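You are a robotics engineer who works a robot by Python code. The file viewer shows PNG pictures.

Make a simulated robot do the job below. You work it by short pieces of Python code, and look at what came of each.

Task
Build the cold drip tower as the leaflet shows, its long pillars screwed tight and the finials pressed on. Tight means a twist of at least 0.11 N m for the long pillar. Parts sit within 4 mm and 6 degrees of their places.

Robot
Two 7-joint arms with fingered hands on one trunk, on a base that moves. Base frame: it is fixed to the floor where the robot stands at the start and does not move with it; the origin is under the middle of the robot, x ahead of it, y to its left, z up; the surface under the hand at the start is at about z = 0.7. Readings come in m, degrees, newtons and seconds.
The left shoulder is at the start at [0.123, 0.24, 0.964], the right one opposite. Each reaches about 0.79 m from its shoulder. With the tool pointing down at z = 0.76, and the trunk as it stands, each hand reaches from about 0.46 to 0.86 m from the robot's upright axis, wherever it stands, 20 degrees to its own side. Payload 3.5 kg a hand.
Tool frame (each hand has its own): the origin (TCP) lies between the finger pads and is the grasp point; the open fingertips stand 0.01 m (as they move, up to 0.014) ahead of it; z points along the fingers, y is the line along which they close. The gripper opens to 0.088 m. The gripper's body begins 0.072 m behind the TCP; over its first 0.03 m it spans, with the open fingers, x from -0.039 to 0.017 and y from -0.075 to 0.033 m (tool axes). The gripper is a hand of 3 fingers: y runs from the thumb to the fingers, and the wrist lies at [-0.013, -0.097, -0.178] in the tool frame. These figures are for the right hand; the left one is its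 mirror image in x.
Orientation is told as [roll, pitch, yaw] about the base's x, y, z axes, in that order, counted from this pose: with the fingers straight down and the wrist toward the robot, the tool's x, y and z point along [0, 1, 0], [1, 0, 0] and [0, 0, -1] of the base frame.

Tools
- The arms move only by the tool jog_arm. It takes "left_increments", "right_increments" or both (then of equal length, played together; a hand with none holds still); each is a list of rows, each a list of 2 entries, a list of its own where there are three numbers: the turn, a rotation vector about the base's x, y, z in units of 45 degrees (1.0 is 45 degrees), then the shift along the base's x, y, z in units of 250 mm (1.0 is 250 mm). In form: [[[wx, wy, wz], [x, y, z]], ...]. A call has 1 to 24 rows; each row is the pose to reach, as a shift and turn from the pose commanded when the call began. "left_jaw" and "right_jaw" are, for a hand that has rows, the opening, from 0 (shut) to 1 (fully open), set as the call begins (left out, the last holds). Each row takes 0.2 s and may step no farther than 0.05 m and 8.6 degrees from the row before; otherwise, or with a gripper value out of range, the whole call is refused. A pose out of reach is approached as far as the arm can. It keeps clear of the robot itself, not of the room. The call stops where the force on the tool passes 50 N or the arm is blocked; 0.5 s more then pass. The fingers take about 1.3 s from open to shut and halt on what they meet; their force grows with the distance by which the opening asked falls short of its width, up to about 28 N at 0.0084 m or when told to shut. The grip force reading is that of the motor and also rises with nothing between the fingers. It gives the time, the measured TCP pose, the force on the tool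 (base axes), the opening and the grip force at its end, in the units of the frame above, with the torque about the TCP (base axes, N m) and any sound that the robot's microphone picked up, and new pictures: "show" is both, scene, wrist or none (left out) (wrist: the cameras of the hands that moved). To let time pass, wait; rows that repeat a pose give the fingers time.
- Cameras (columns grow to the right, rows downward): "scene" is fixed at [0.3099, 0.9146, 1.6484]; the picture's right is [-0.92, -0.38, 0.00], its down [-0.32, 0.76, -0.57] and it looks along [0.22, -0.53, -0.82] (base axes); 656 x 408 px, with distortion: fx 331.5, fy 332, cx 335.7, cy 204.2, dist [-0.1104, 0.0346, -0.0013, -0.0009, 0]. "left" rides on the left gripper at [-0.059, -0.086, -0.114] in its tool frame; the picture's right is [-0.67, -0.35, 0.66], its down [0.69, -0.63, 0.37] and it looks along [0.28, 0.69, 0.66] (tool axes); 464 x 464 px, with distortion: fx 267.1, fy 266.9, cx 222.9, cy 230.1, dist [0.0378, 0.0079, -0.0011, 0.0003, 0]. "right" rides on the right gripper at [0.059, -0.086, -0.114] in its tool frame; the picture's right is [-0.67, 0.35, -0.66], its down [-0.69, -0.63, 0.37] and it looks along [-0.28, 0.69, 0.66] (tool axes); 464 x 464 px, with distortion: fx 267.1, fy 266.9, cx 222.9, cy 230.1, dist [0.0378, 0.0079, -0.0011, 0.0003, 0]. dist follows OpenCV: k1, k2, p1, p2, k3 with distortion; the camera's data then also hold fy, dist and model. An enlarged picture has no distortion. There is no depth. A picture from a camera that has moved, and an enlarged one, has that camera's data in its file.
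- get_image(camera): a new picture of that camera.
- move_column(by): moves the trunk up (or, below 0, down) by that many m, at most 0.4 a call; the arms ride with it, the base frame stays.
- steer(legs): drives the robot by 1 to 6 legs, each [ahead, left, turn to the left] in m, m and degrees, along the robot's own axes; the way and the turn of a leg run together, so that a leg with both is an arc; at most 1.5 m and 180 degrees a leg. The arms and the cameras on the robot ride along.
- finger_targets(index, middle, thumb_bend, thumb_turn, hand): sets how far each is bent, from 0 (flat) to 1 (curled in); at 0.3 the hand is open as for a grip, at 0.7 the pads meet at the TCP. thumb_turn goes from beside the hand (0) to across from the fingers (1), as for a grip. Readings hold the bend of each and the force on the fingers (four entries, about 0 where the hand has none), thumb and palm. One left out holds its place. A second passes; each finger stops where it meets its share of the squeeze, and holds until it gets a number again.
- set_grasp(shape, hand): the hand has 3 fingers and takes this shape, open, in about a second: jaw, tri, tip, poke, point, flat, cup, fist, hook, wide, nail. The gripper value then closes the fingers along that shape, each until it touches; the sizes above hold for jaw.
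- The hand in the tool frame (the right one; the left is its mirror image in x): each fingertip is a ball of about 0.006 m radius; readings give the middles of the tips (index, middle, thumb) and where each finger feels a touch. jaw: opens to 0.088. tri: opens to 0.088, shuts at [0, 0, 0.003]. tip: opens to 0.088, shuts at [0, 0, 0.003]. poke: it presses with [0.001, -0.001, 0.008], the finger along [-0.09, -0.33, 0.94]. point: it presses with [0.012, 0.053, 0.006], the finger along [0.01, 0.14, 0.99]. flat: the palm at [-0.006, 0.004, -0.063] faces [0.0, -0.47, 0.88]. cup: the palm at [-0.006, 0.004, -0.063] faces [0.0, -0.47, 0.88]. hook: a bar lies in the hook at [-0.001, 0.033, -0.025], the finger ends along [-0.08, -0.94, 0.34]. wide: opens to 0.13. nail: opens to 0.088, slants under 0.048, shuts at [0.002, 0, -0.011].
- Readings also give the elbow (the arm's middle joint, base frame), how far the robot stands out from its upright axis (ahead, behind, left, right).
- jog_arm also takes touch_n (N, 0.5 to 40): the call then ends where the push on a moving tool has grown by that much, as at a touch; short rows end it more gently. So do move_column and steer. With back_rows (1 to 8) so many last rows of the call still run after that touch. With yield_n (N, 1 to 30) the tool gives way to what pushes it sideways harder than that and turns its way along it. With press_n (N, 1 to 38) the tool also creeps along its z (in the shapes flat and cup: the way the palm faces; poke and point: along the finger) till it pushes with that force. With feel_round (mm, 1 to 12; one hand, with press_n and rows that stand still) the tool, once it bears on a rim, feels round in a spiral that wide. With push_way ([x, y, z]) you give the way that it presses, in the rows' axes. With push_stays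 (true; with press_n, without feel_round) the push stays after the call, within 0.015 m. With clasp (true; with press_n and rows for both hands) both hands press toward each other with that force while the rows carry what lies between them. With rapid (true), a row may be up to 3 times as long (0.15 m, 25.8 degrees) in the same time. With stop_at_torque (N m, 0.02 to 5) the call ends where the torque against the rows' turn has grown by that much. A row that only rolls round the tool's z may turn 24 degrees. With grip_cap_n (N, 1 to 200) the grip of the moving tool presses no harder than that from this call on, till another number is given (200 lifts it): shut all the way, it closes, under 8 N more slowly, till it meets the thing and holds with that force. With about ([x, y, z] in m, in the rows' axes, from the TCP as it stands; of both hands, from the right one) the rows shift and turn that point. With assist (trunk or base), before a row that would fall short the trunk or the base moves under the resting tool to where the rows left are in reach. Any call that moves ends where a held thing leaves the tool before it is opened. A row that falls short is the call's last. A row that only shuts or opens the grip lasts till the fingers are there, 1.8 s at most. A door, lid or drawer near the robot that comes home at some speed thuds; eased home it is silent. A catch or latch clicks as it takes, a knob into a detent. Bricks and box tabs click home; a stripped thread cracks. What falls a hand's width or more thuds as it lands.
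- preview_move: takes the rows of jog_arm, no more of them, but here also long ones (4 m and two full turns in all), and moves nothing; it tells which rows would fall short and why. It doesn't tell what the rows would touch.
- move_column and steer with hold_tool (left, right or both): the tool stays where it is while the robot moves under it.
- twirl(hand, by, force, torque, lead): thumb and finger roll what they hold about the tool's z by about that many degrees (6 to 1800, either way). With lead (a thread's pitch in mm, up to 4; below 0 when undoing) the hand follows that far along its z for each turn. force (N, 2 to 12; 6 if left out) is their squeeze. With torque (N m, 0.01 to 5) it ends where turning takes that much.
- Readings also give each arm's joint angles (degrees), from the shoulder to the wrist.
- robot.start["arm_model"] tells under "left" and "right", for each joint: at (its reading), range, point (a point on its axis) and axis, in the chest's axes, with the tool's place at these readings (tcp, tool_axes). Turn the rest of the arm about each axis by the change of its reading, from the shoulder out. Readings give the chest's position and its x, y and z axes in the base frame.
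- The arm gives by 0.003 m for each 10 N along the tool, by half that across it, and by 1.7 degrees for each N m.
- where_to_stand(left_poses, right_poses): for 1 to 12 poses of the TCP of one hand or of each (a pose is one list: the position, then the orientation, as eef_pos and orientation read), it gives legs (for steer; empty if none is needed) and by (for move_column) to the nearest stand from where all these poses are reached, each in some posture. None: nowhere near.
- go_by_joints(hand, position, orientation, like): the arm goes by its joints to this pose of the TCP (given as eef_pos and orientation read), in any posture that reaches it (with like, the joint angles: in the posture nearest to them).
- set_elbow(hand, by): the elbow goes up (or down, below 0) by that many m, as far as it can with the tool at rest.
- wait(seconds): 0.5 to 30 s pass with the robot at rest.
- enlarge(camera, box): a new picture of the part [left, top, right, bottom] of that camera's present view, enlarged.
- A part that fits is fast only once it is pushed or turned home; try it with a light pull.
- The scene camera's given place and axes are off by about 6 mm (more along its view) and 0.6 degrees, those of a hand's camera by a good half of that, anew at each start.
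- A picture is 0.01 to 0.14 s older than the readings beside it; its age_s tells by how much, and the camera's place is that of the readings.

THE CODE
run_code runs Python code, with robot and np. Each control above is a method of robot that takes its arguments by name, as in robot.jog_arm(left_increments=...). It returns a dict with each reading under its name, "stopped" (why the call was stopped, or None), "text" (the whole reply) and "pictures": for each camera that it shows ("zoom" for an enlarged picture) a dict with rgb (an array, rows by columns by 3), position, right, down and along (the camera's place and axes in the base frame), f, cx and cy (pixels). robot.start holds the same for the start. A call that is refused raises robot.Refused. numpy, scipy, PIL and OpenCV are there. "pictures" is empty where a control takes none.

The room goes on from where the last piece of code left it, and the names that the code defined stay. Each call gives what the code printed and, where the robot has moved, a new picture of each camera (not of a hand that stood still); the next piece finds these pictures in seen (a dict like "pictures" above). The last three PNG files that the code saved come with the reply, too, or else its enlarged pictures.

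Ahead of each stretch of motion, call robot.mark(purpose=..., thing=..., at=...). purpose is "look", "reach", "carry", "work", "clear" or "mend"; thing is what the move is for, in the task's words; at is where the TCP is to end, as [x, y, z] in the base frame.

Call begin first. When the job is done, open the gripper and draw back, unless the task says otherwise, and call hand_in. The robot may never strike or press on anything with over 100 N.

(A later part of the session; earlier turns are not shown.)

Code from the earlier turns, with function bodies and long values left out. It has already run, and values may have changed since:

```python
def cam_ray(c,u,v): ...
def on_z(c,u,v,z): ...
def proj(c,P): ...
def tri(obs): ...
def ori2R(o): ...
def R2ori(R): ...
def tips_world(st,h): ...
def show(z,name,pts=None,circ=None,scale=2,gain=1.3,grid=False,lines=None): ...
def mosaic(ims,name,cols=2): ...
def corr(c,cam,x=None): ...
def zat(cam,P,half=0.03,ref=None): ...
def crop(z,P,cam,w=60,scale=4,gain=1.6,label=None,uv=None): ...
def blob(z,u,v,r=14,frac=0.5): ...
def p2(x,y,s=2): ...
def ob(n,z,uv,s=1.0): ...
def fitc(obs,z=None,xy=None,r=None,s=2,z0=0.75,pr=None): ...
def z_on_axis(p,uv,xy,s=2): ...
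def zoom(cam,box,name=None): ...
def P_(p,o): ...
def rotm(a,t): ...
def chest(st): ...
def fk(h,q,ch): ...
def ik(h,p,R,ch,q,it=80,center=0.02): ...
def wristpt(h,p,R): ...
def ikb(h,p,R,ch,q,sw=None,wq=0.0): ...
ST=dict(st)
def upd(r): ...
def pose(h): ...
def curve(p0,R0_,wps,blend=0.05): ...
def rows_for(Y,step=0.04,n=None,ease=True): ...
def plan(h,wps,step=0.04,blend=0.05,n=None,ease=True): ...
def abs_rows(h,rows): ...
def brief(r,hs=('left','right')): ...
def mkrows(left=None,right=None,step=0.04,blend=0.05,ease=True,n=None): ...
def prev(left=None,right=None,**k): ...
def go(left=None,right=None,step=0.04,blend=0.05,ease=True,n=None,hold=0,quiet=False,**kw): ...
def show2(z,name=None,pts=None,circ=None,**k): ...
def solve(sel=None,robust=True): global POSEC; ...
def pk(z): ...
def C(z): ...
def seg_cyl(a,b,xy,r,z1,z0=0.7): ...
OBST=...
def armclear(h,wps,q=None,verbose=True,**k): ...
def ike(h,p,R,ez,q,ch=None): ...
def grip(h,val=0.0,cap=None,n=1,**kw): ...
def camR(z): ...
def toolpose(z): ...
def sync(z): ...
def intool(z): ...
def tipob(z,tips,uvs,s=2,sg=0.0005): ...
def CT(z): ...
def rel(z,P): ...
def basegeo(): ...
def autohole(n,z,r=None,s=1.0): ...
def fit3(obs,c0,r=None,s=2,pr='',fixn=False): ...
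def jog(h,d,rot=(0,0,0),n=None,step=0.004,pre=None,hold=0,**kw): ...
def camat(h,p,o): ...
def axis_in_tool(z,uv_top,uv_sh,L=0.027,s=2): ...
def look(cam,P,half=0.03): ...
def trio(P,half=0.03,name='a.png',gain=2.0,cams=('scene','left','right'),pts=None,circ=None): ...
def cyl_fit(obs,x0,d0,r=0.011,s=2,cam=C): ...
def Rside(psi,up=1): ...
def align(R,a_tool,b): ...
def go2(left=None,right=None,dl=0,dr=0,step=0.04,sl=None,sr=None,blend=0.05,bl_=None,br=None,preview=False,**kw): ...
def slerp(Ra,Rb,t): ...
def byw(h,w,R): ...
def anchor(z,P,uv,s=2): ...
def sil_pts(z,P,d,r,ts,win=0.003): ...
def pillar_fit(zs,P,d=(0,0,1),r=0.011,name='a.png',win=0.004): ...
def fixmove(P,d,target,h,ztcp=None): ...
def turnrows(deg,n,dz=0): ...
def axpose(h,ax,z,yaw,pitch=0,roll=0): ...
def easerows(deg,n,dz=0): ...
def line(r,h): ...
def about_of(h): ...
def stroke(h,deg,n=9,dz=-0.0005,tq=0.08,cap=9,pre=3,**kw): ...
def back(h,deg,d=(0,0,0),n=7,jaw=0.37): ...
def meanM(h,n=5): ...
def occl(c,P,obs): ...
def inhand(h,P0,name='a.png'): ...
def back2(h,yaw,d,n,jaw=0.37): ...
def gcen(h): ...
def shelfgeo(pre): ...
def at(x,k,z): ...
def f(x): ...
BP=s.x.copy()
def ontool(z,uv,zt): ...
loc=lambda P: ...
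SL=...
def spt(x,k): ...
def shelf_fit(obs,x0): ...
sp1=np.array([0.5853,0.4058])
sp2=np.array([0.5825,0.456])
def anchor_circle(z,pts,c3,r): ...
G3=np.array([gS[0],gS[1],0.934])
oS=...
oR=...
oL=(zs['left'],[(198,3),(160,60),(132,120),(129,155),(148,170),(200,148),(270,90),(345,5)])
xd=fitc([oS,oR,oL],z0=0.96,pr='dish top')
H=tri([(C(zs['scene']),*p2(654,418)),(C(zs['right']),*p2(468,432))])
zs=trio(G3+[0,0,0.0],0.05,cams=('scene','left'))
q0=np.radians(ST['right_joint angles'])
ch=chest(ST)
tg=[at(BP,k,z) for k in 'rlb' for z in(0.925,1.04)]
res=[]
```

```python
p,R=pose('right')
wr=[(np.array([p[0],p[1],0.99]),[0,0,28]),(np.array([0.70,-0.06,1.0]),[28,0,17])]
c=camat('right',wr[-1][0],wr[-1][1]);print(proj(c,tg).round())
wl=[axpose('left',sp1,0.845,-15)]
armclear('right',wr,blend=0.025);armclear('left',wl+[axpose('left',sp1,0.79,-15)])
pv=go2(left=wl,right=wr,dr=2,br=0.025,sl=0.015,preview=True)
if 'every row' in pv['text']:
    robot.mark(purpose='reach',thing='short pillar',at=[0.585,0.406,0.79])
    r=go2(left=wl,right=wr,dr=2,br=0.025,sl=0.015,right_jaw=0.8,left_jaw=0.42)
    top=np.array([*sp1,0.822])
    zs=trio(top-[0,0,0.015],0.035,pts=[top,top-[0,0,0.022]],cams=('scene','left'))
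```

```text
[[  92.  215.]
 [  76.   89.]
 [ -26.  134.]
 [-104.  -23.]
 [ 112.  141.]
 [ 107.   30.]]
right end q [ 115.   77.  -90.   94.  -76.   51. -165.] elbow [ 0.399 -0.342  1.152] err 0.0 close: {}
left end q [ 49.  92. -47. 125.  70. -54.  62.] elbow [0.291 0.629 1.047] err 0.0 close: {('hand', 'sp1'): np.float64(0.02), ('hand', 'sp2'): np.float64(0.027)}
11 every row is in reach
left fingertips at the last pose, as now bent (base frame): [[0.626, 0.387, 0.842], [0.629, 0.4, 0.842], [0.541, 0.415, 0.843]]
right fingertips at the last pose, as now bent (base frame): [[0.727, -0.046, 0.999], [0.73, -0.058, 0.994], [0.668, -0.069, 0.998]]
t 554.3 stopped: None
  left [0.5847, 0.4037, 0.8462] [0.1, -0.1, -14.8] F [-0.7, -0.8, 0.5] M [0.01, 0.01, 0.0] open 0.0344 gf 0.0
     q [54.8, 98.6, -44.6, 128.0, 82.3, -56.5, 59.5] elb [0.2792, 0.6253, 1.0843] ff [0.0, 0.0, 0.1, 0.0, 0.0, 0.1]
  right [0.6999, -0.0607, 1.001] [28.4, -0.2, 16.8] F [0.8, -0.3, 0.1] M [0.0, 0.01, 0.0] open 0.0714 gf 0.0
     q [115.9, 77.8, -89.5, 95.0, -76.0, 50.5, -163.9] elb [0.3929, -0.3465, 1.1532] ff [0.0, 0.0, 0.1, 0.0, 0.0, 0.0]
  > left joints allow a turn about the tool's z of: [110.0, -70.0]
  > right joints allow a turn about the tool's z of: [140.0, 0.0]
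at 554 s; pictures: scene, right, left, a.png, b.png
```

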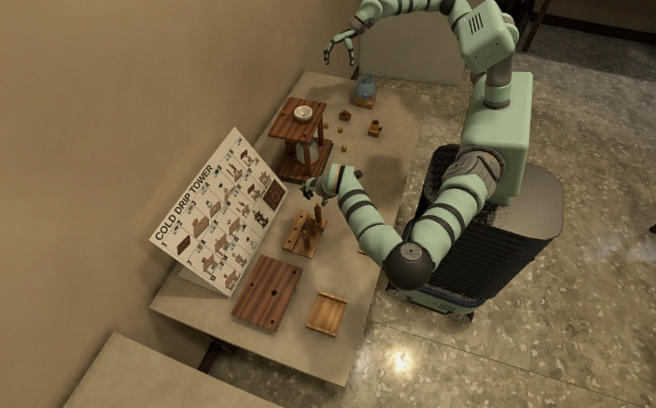

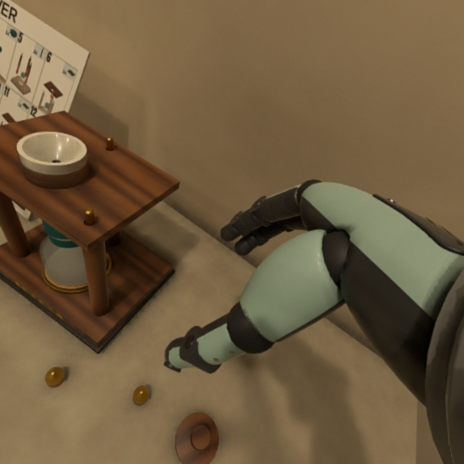

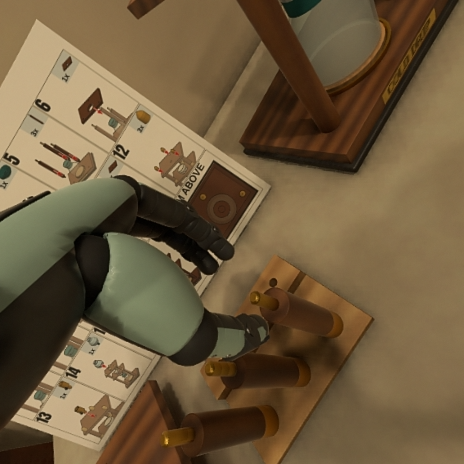

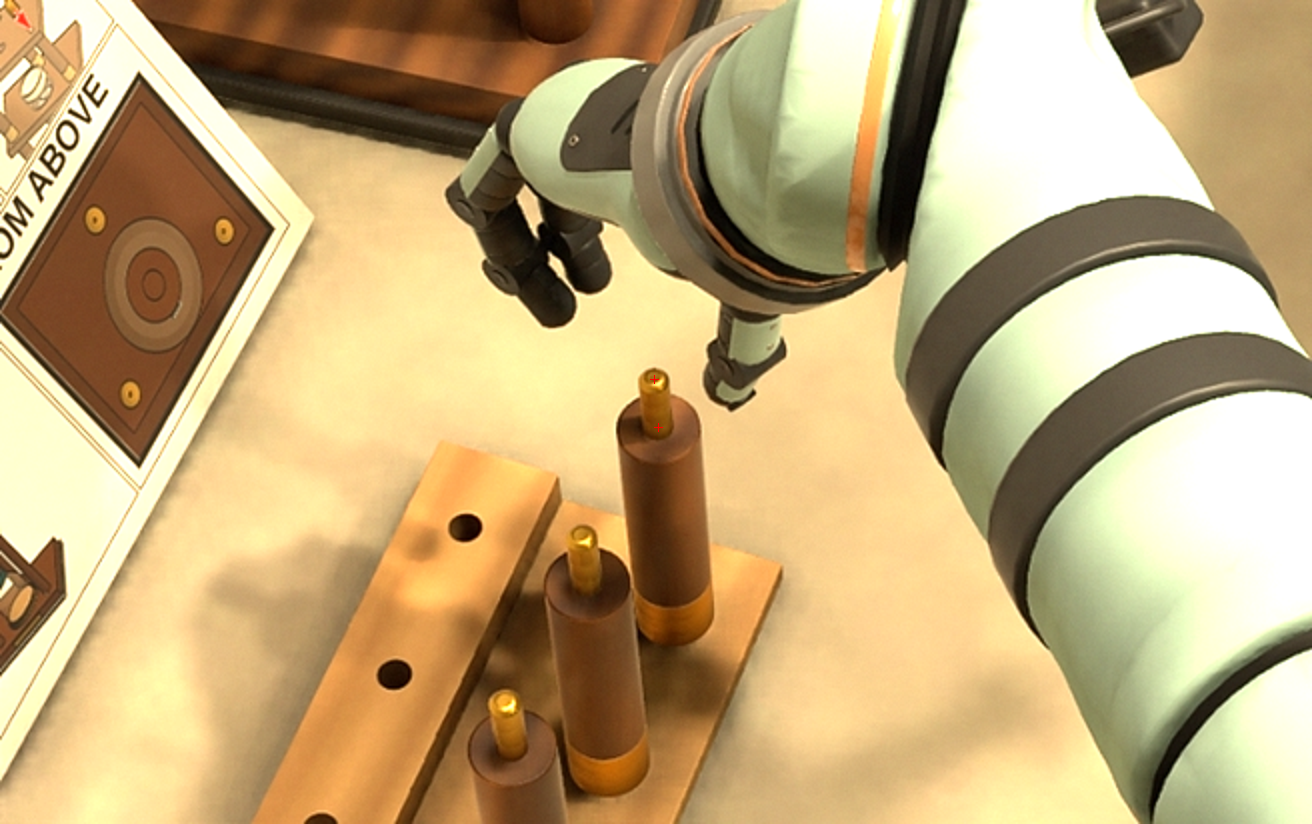

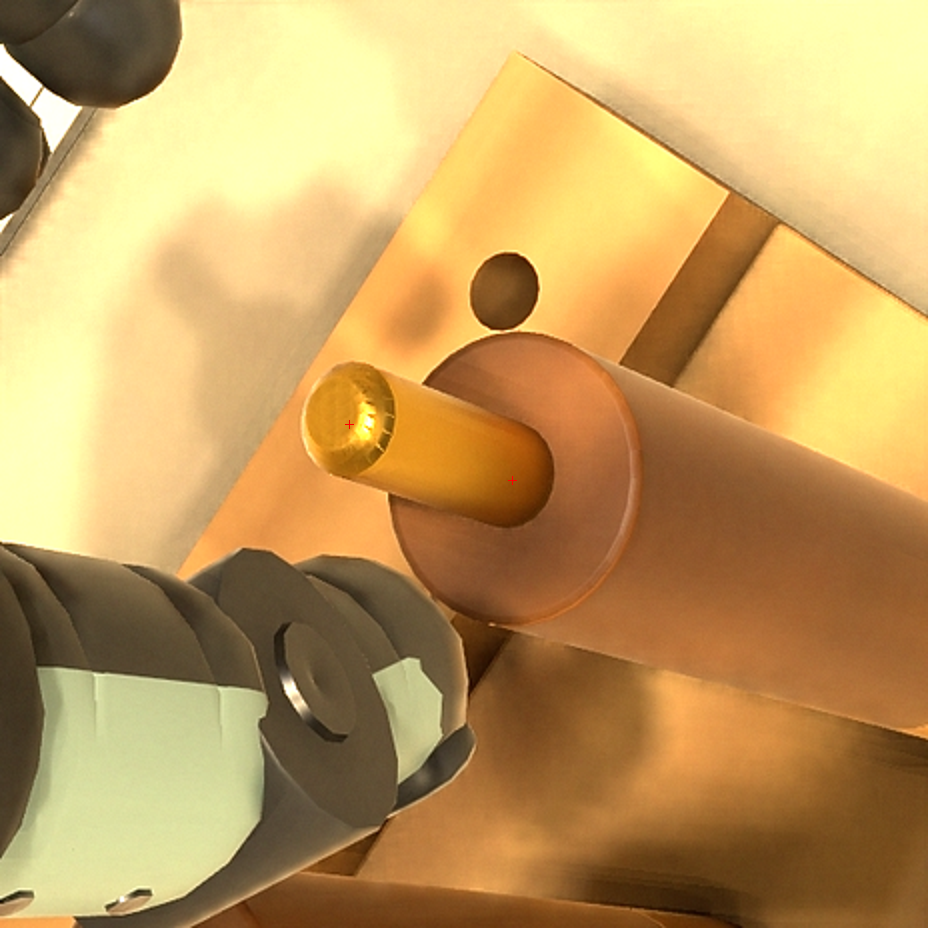

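```python
z=zs['left']
x=fitc([(z,[(423,383),(465,347),(525,332),(585,350),(625,395),(640,465),(630,535),(590,595),(525,625),(465,615),(415,575),(390,505)])],r=0.011,z0=0.80,pr='sh');t=rel(z,x[:3]);print(t)
P=on_z(C(z),*p2(331,412),0.8235);print(P,rel(z,P))
x2=fitc([(z,[(423,383),(465,347),(525,332),(585,350),(625,395),(640,465),(630,535),(590,595),(525,625),(465,615),(415,575),(390,505)])],z=0.80,pr='sh');t2=rel(z,x2[:3]);print(t2)
t=(t+t2)/2
p,R=pose('left');d=R@np.array([t[0]-0.0015,t[1],t[2]+0.008]);print(d)
r=jog('left',d,n=6,pre=0.5)
r=grip('left',0.0,12,n=3);print(r['left_mean force']);gcen('left')
robot.mark(purpose='carry',thing='short pillar',at=[0.718,0.084,1.0])
p,R=pose('left')
r=go(left=[(p+[0,0,0.035],None)],step=0.01);gcen('left')
zS=zat('scene',np.array([*sp1,0.76]),0.05);show2(zS,'a.png',gain=2)
```

```text
sh [0.5843 0.405  0.8024 0.011 ] rms mm 0.08
[ 0.0012 -0.0002  0.0437]
[0.5862 0.4057 0.8235] [0.0024 0.0014 0.0227]
sh [0.5857 0.4055 0.8    0.0112] rms mm 0.09
[0.0021 0.001  0.0462]
[ 0.0005  0.0001 -0.053 ]
t 555.9 stopped: None
  left [0.5852, 0.4035, 0.7927] [0.1, -0.1, -14.8] F [0.5, 0.6, 0.5] M [0.04, -0.01, 0.01] open 0.0344 gf 0.1
     q [49.2, 93.0, -46.9, 126.1, 70.5, -53.5, 62.3] elb [0.2866, 0.6261, 1.052] ff [0.0, 0.0, 0.1, 0.0, 0.0, 0.1]
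  > left joints allow a turn about the tool's z of: [140.0, -70.0]
t 557.6 stopped: None
  left [0.585, 0.4036, 0.7927] [0.1, -0.1, -14.8] F [1.1, -0.3, 0.9] M [-0.03, 0.01, -0.01] open 0.0132 gf 9.0
     q [49.2, 93.1, -46.9, 126.1, 70.5, -53.5, 62.3] elb [0.2882, 0.6278, 1.0476] ff [5.5, 3.1, 0.0, 0.1, 8.5, 0.0]
  > left joints allow a turn about the tool's z of: [140.0, -70.0]
   tips [[-0.0058, 0.012, 0.0032], [0.0098, 0.0143, 0.0027], [0.0013, -0.0142, 0.0027]]
[-0.03, 0.12, 0.13]
grip centre mm [3.9 0.6] thumb x 1.3 r 15.0
t 559.1 stopped: None
  left [0.5864, 0.4029, 0.8269] [0.1, -0.1, -14.8] F [0.4, -0.9, -0.3] M [0.01, 0.02, 0.0] open 0.0127 gf 11.8
     q [52.7, 96.6, -45.1, 127.4, 78.3, -55.6, 60.5] elb [0.2813, 0.6266, 1.0716] ff [7.5, 4.8, 0.0, 0.0, 11.9, 0.1]
  > left joints allow a turn about the tool's z of: [120.0, -70.0]
grip centre mm [ 3.4 -0.1] thumb x 0.2 r 14.5
at 559 s; pictures: scene, left, a.png
```

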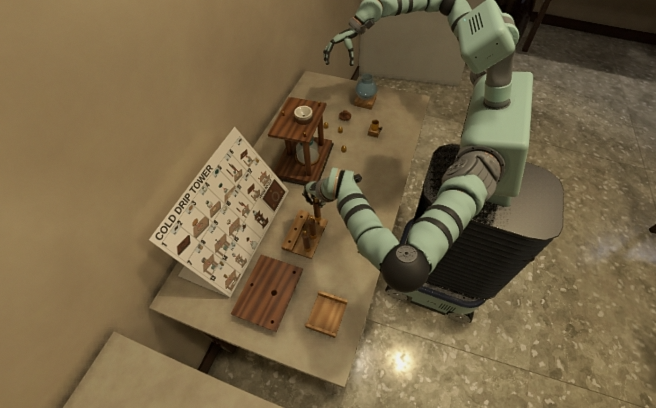

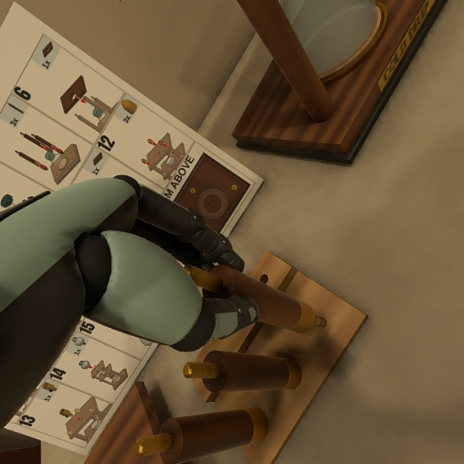

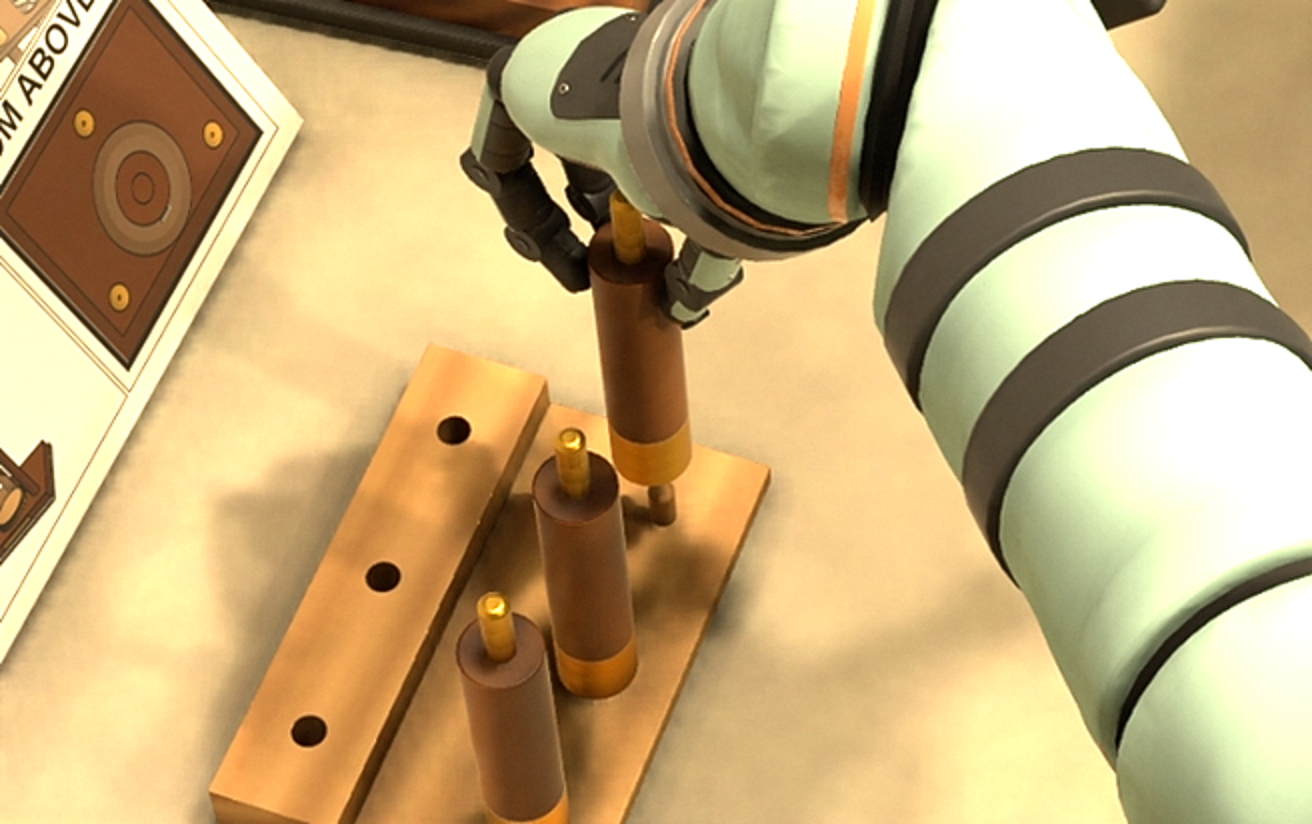

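```python
OBST.pop('sp1',None)
def tcp_for(h,ax,z,o,c):
    R=ori2R(o);P=np.array([ax[0],ax[1],0])-R@np.array([c[0],c[1],0]);P[2]=z;return P
Sr,Sl,Sb=[at(BP,k,0.934) for k in 'rlb']
p,R=pose('left');of=[0,0,-20];Pf=tcp_for('left',Sr,1.027,of,(0.0025,0))
wl=[(p+[0.002,-0.004,0.06],[0,0,-15]),(np.array([0.62,0.25,1.02]),[0,0,-17]),(Pf+[-0.008,0.008,0.02],of),(Pf,of)]
armclear('left',wl,blend=0.03)
pv=go2(left=wl,bl_=0.03,sl=0.033,preview=True)
if 'every row' in pv['text']:
    r=go2(left=wl,bl_=0.03,sl=0.033);gcen('left')
    zs=trio(Sr+[0,0,0.015],0.035,pts=[Sr],circ=[(Sr-[0,0,0.018],0.005)])
```

```text
left end q [ 111.   35.  -58.   77.   99. -100.   75.] elbow [0.501 0.365 1.109] err 0.0 close: {}
17 every row is in reach
left fingertips at the last pose, as now bent (base frame): [[0.725, 0.072, 1.024], [0.731, 0.086, 1.025], [0.702, 0.087, 1.025]]
t 563.5 stopped: None
  left [0.7158, 0.0814, 1.0285] [0.0, -0.2, -20.1] F [0.0, 0.4, -0.9] M [-0.01, 0.01, 0.02] open 0.0126 gf 11.7
     q [110.3, 35.9, -57.5, 78.9, 99.1, -100.3, 76.6] elb [0.4979, 0.3704, 1.1119] ff [7.9, 5.4, 0.1, 0.0, 11.3, 0.1]
  > left joints allow a turn about the tool's z of: [80.0, -80.0]
grip centre mm [ 3.5 -0.5] thumb x -1.6 r 14.8
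at 564 s; pictures: scene, left, a.png, b.png, c.png
```

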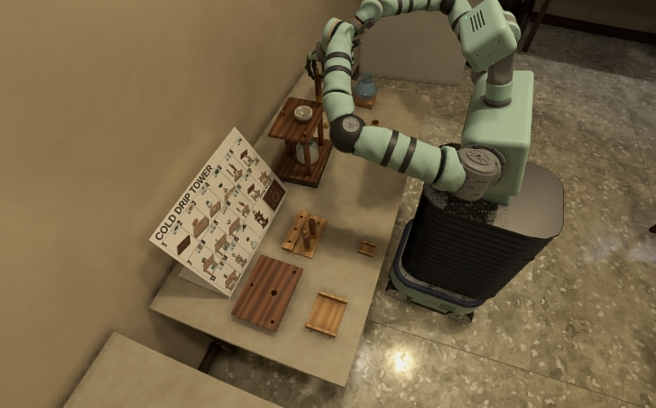

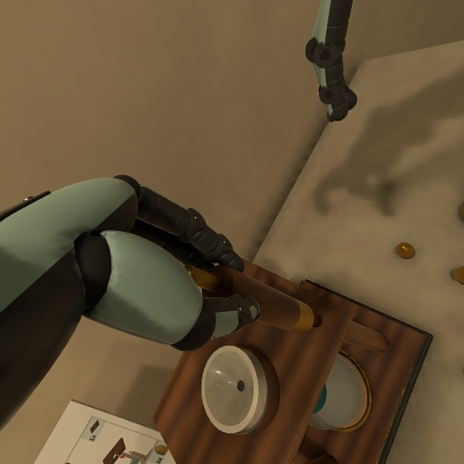

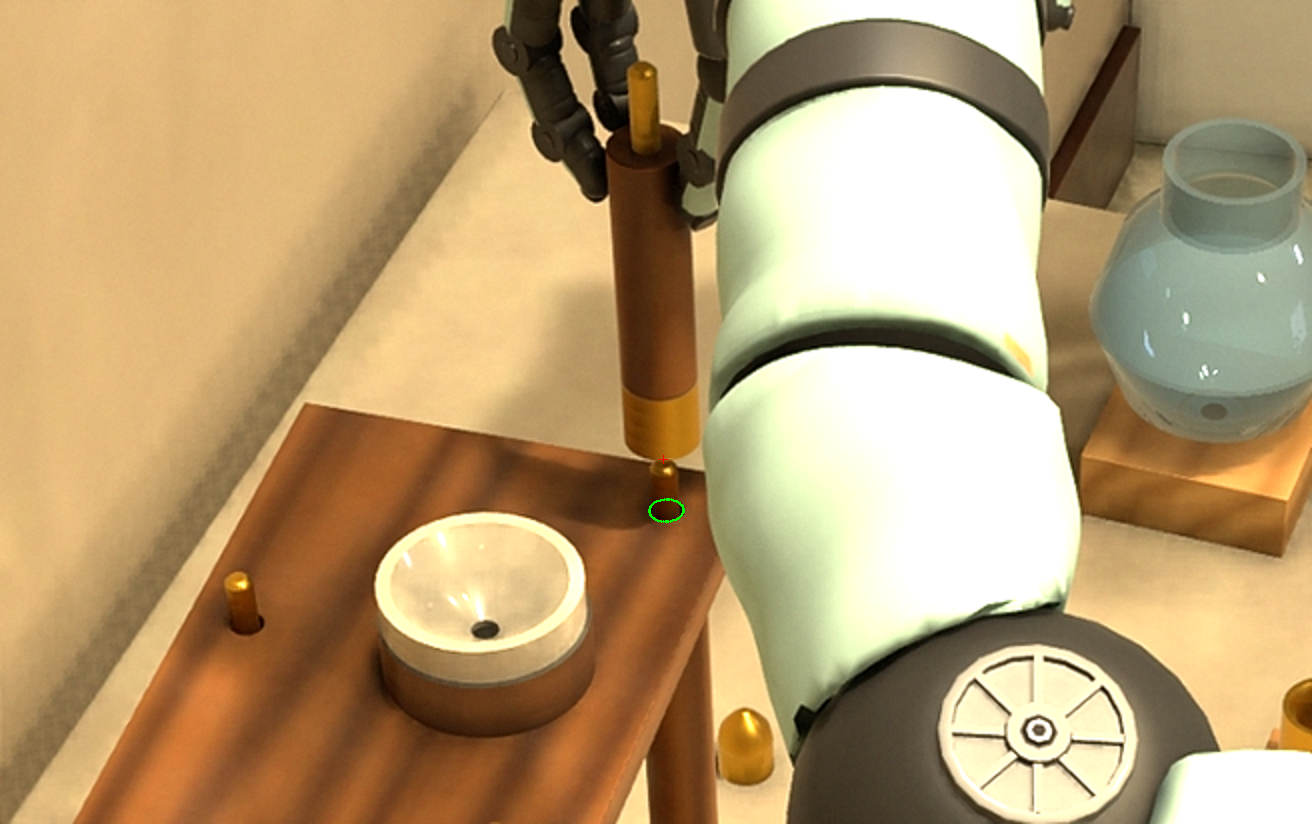

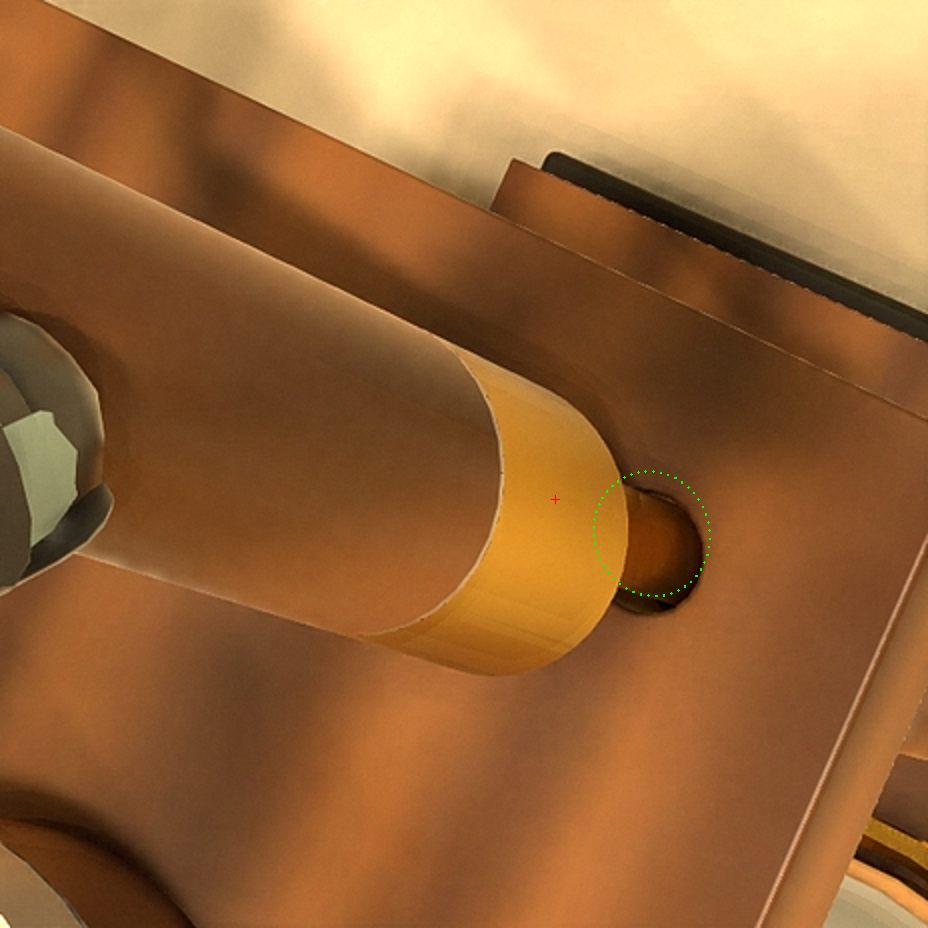

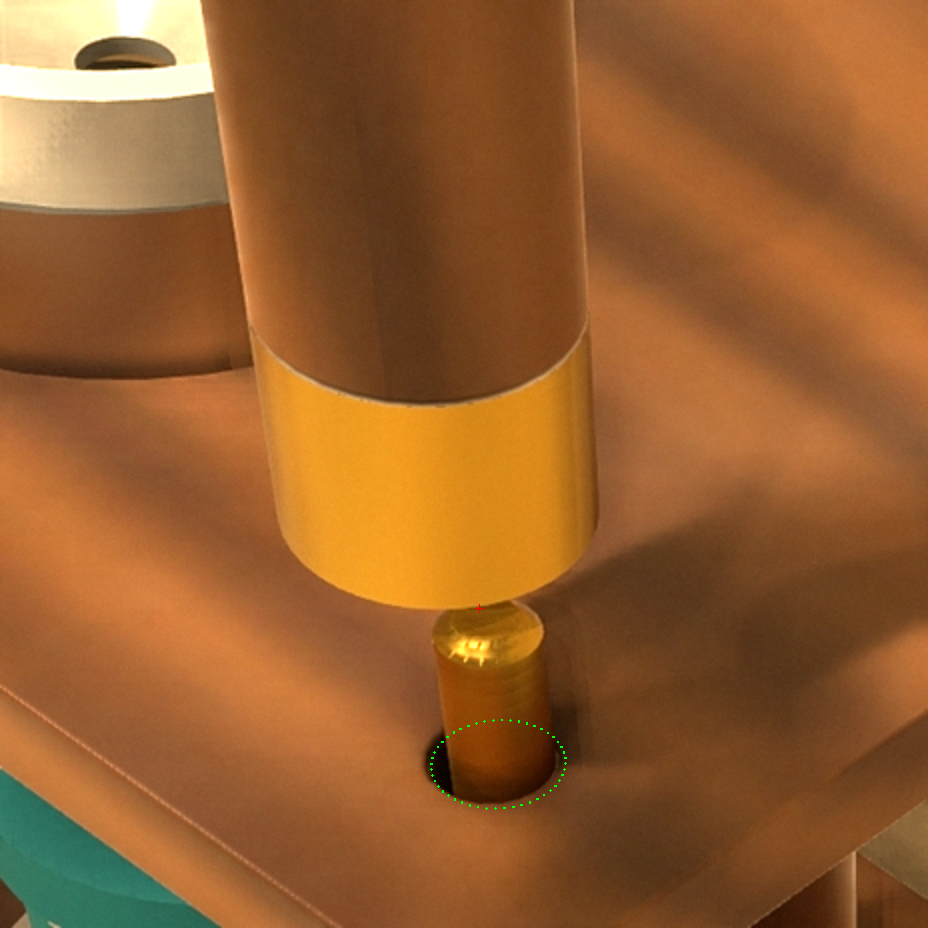

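```python
Sr3=np.array([Sr[0],Sr[1],0.933])
print(anchor(zs['right'],Sr3,(487,620)),anchor(zs['scene'],Sr3,(663,465)))
hole=on_z(C(zs['right']),*p2(491,759),0.916);print('hole rel stud',(hole-Sr3)*1000)
print(anchor(zs['left'],hole,(646,551)))
oR=(zs['right'],[(279,520),(295,558),(345,592),(420,609),(500,602),(565,570),(598,522)])
oS=(zs['scene'],[(625,440),(635,453),(660,459),(685,455),(699,440)])
oL=(zs['left'],[(555,395),(595,430),(620,478),(628,530),(620,590),(590,638),(545,667),(495,676)])
for ob_ in([oR,oS],[oR,oL],[oR,oS,oL]):
    x=fitc(ob_,r=0.011,z0=0.94,pr='rim');print(((x[:3]-Sr3)*1000).round(1))
zS=zat('scene',Sr3+[0,0,0.05],0.05);zR=zat('right',Sr3+[0,0,0.05],0.06);zL=zat('left',Sr3+[0,0,0.05],0.06)
P,d=pillar_fit([(zR,np.linspace(0.005,0.07,12)),(zL,np.linspace(0.01,0.06,10)),(zS,np.linspace(0.005,0.07,10))],x[:3]);print((P-Sr3)*1000)
```

```text
[-0.0003  0.0004  0.0002] [-0.     -0.0004  0.0005]
hole rel stud [ -0.3532   1.3153 -17.    ]
[ 0.0001 -0.0001  0.    ]
rim [0.7164 0.0857 0.9444 0.011 ] rms mm 0.18
[-1.3  1.8 11.4]
rim [0.7169 0.087  0.9429 0.011 ] rms mm 0.08
[-0.8  3.1  9.9]
rim [0.7163 0.0862 0.9444 0.011 ] rms mm 0.41
[-1.4  2.3 11.4]
axis [0.7164 0.0868 0.9444] tilt deg [ 0.58 -1.84] r 0.0108 med 0.11 mm n 64
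[-1.3697  2.8515 11.4399]
at 564 s; pictures: a.png
```

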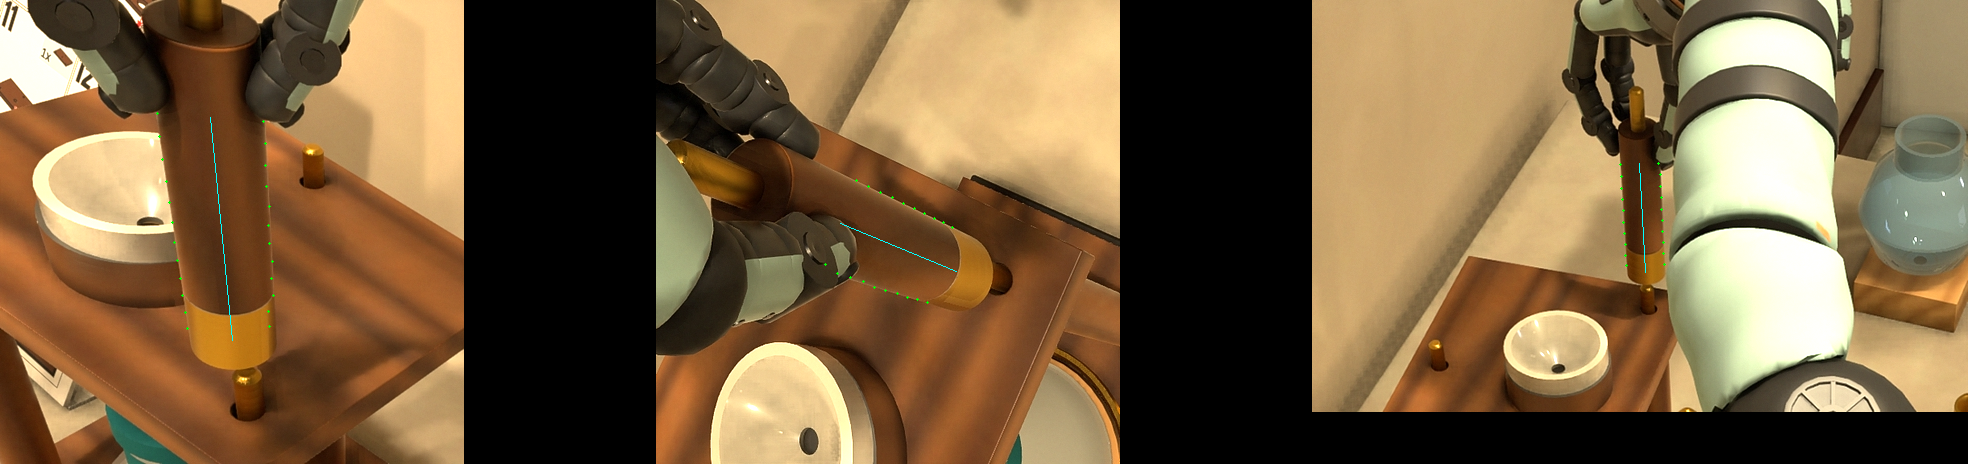

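```python
P=np.array([Sr[0]-0.0013,Sr[1]+0.0022,0.9444]);dxy,rv=fixmove(P,d,Sr,'left');print(dxy,rv)
r=jog('left',[dxy[0],dxy[1],-0.030],rv,step=0.003,pre=0.2,touch_n=3)
zs=trio(Sr+[0,0,0.0],0.035,cams=('scene','right'))
```

```text
[0.0004 0.0005] [-1.8421 -0.5817  0.    ]
t 566.4 stopped: stopped in row 11 (left hand): the force on the tool changed by as much as was asked; the commanded pose now lies on the row's line, as far along as the tool got
  left [0.7155, 0.0821, 1.0011] [-1.2, -1.1, -20.1] F [-0.2, -0.1, -0.2] M [-0.02, 0.01, -0.01] open 0.0131 gf 12.0
     q [106.5, 36.6, -57.7, 82.4, 94.9, -96.6, 77.3] elb [0.4984, 0.3796, 1.0938] ff [10.3, 6.8, 0.0, 0.0, 12.5, 0.0]
  > left joints allow a turn about the tool's z of: [90.0, -80.0]
  > stopped in row 11 (left hand): the force on the tool changed by as much as was asked; the commanded pose now lies on the row's line, as far along as the tool got
at 566 s; pictures: scene, left, a.png, b.png
```

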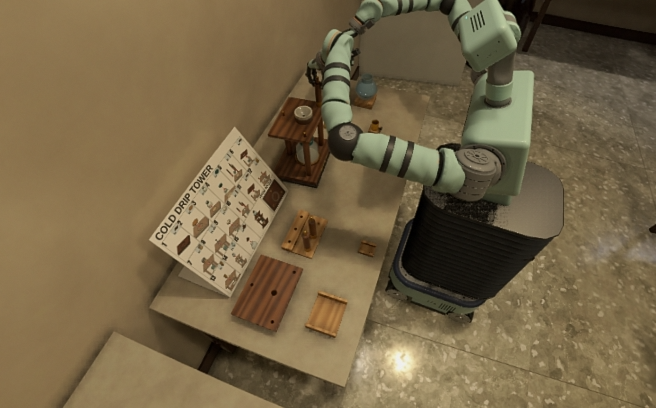

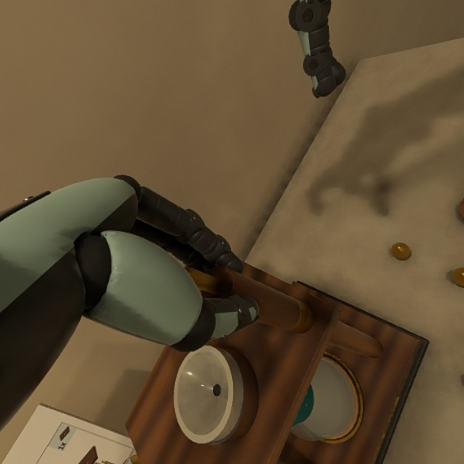

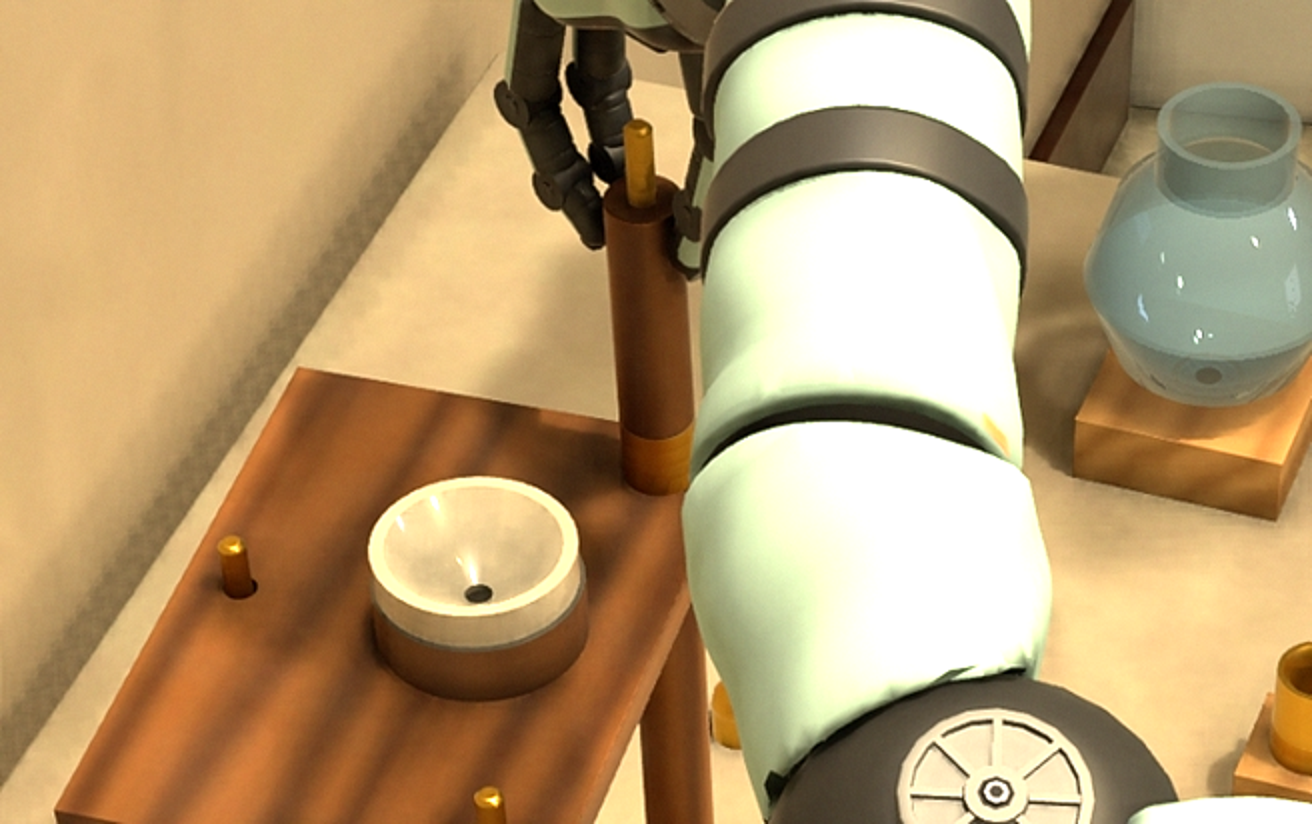

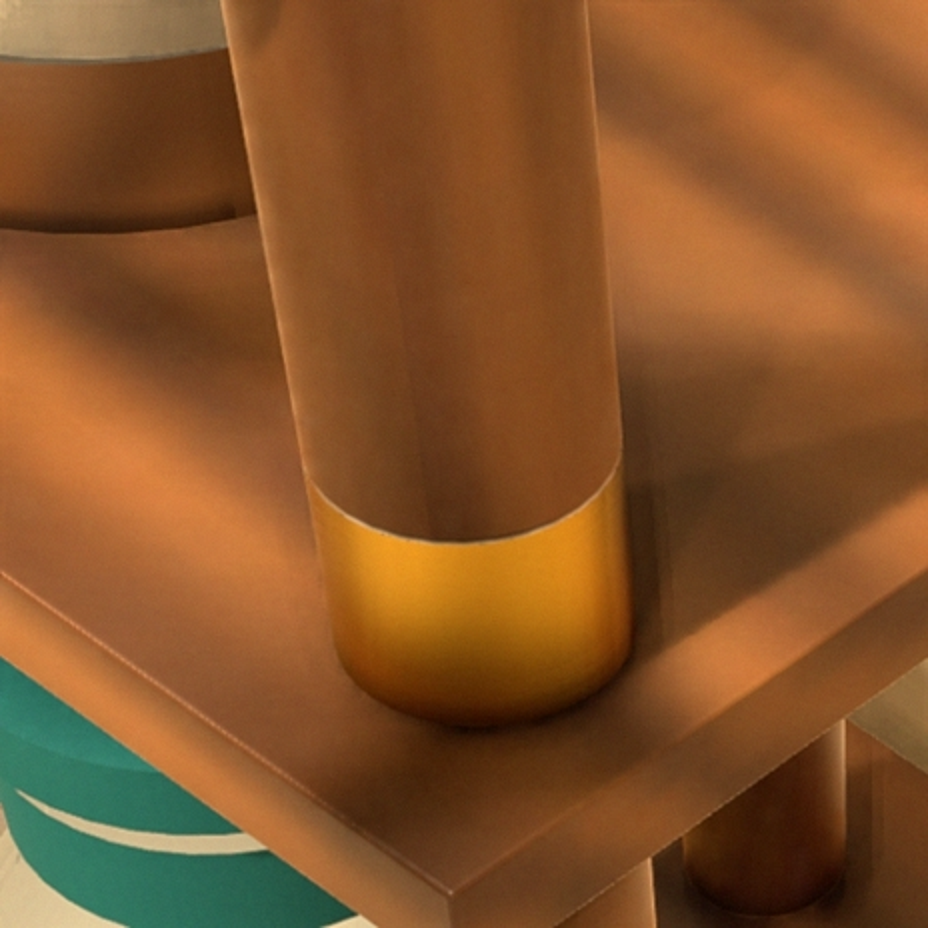

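```python
cn=at(BP,SL['nr'],0.916)
print(anchor(zs['right'],cn,(451,893)))
x=fitc([(zs['right'],[(332,645),(350,680),(400,713),(480,728),(555,717),(610,682),(632,640)])],xy=Sr,z0=0.917,pr='rim')
if x[2]<0.9185:
    OBST['Q1']=(Sr[:2],0.011,1.033)
    p,R=pose('left')
    wl=[(np.array([p[0],p[1],1.062]),[0,0,-20]),(np.array([0.62,0.30,1.03]),[0,0,-16]),(np.array([sp2[0],sp2[1]-0.004,0.89]),[0,0,-12]),axpose('left',sp2,0.845,-12)]
    armclear('left',wl,blend=0.025)
    pv=go2(left=wl,dl=2,bl_=0.025,preview=True)
    if 'every row' in pv['text']:
        robot.mark(purpose='reach',thing='short pillar',at=[0.5825,0.456,0.792])
        r=go2(left=wl,dl=2,bl_=0.025,left_jaw=0.42)
        top=np.array([*sp2,0.8235])
        z=zat('left',top-[0,0,0.015],0.035);show2(z,'a.png',gain=2,pts=[top],circ=[((*sp2,0.801),0.011)])
        zS=zat('scene',np.array([0.74,0.165,0.96]),0.11);show2(zS,'b.png',gain=2,pts=[Sr+[0,0,0.075],Sr+[0,0,0.098]])
```

```text
[-0.     -0.0005 -0.0004]
rim [0.7177 0.0839 0.9149 0.0108] rms mm 0.58
left end q [ 57. 105. -53. 123.  84. -45.  50.] elbow [0.255 0.625 1.115] err 0.0 close: {}
18 every row is in reach
left fingertips at the last pose, as now bent (base frame): [[0.592, 0.448, 0.842], [0.597, 0.461, 0.842], [0.569, 0.458, 0.842]]
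t 572.0 stopped: None
  left [0.5823, 0.4552, 0.8447] [-0.1, 0.0, -12.2] F [-0.6, 0.9, 0.3] M [0.0, 0.02, -0.03] open 0.0348 gf 0.1
     q [52.6, 106.0, -48.8, 123.9, 84.7, -44.9, 50.1] elb [0.2516, 0.6264, 1.119] ff [0.1, 0.0, 0.0, 0.1, 0.0, 0.1]
  > left joints allow a turn about the tool's z of: [100.0, -80.0]
at 572 s; pictures: scene, left, a.png, b.png
```

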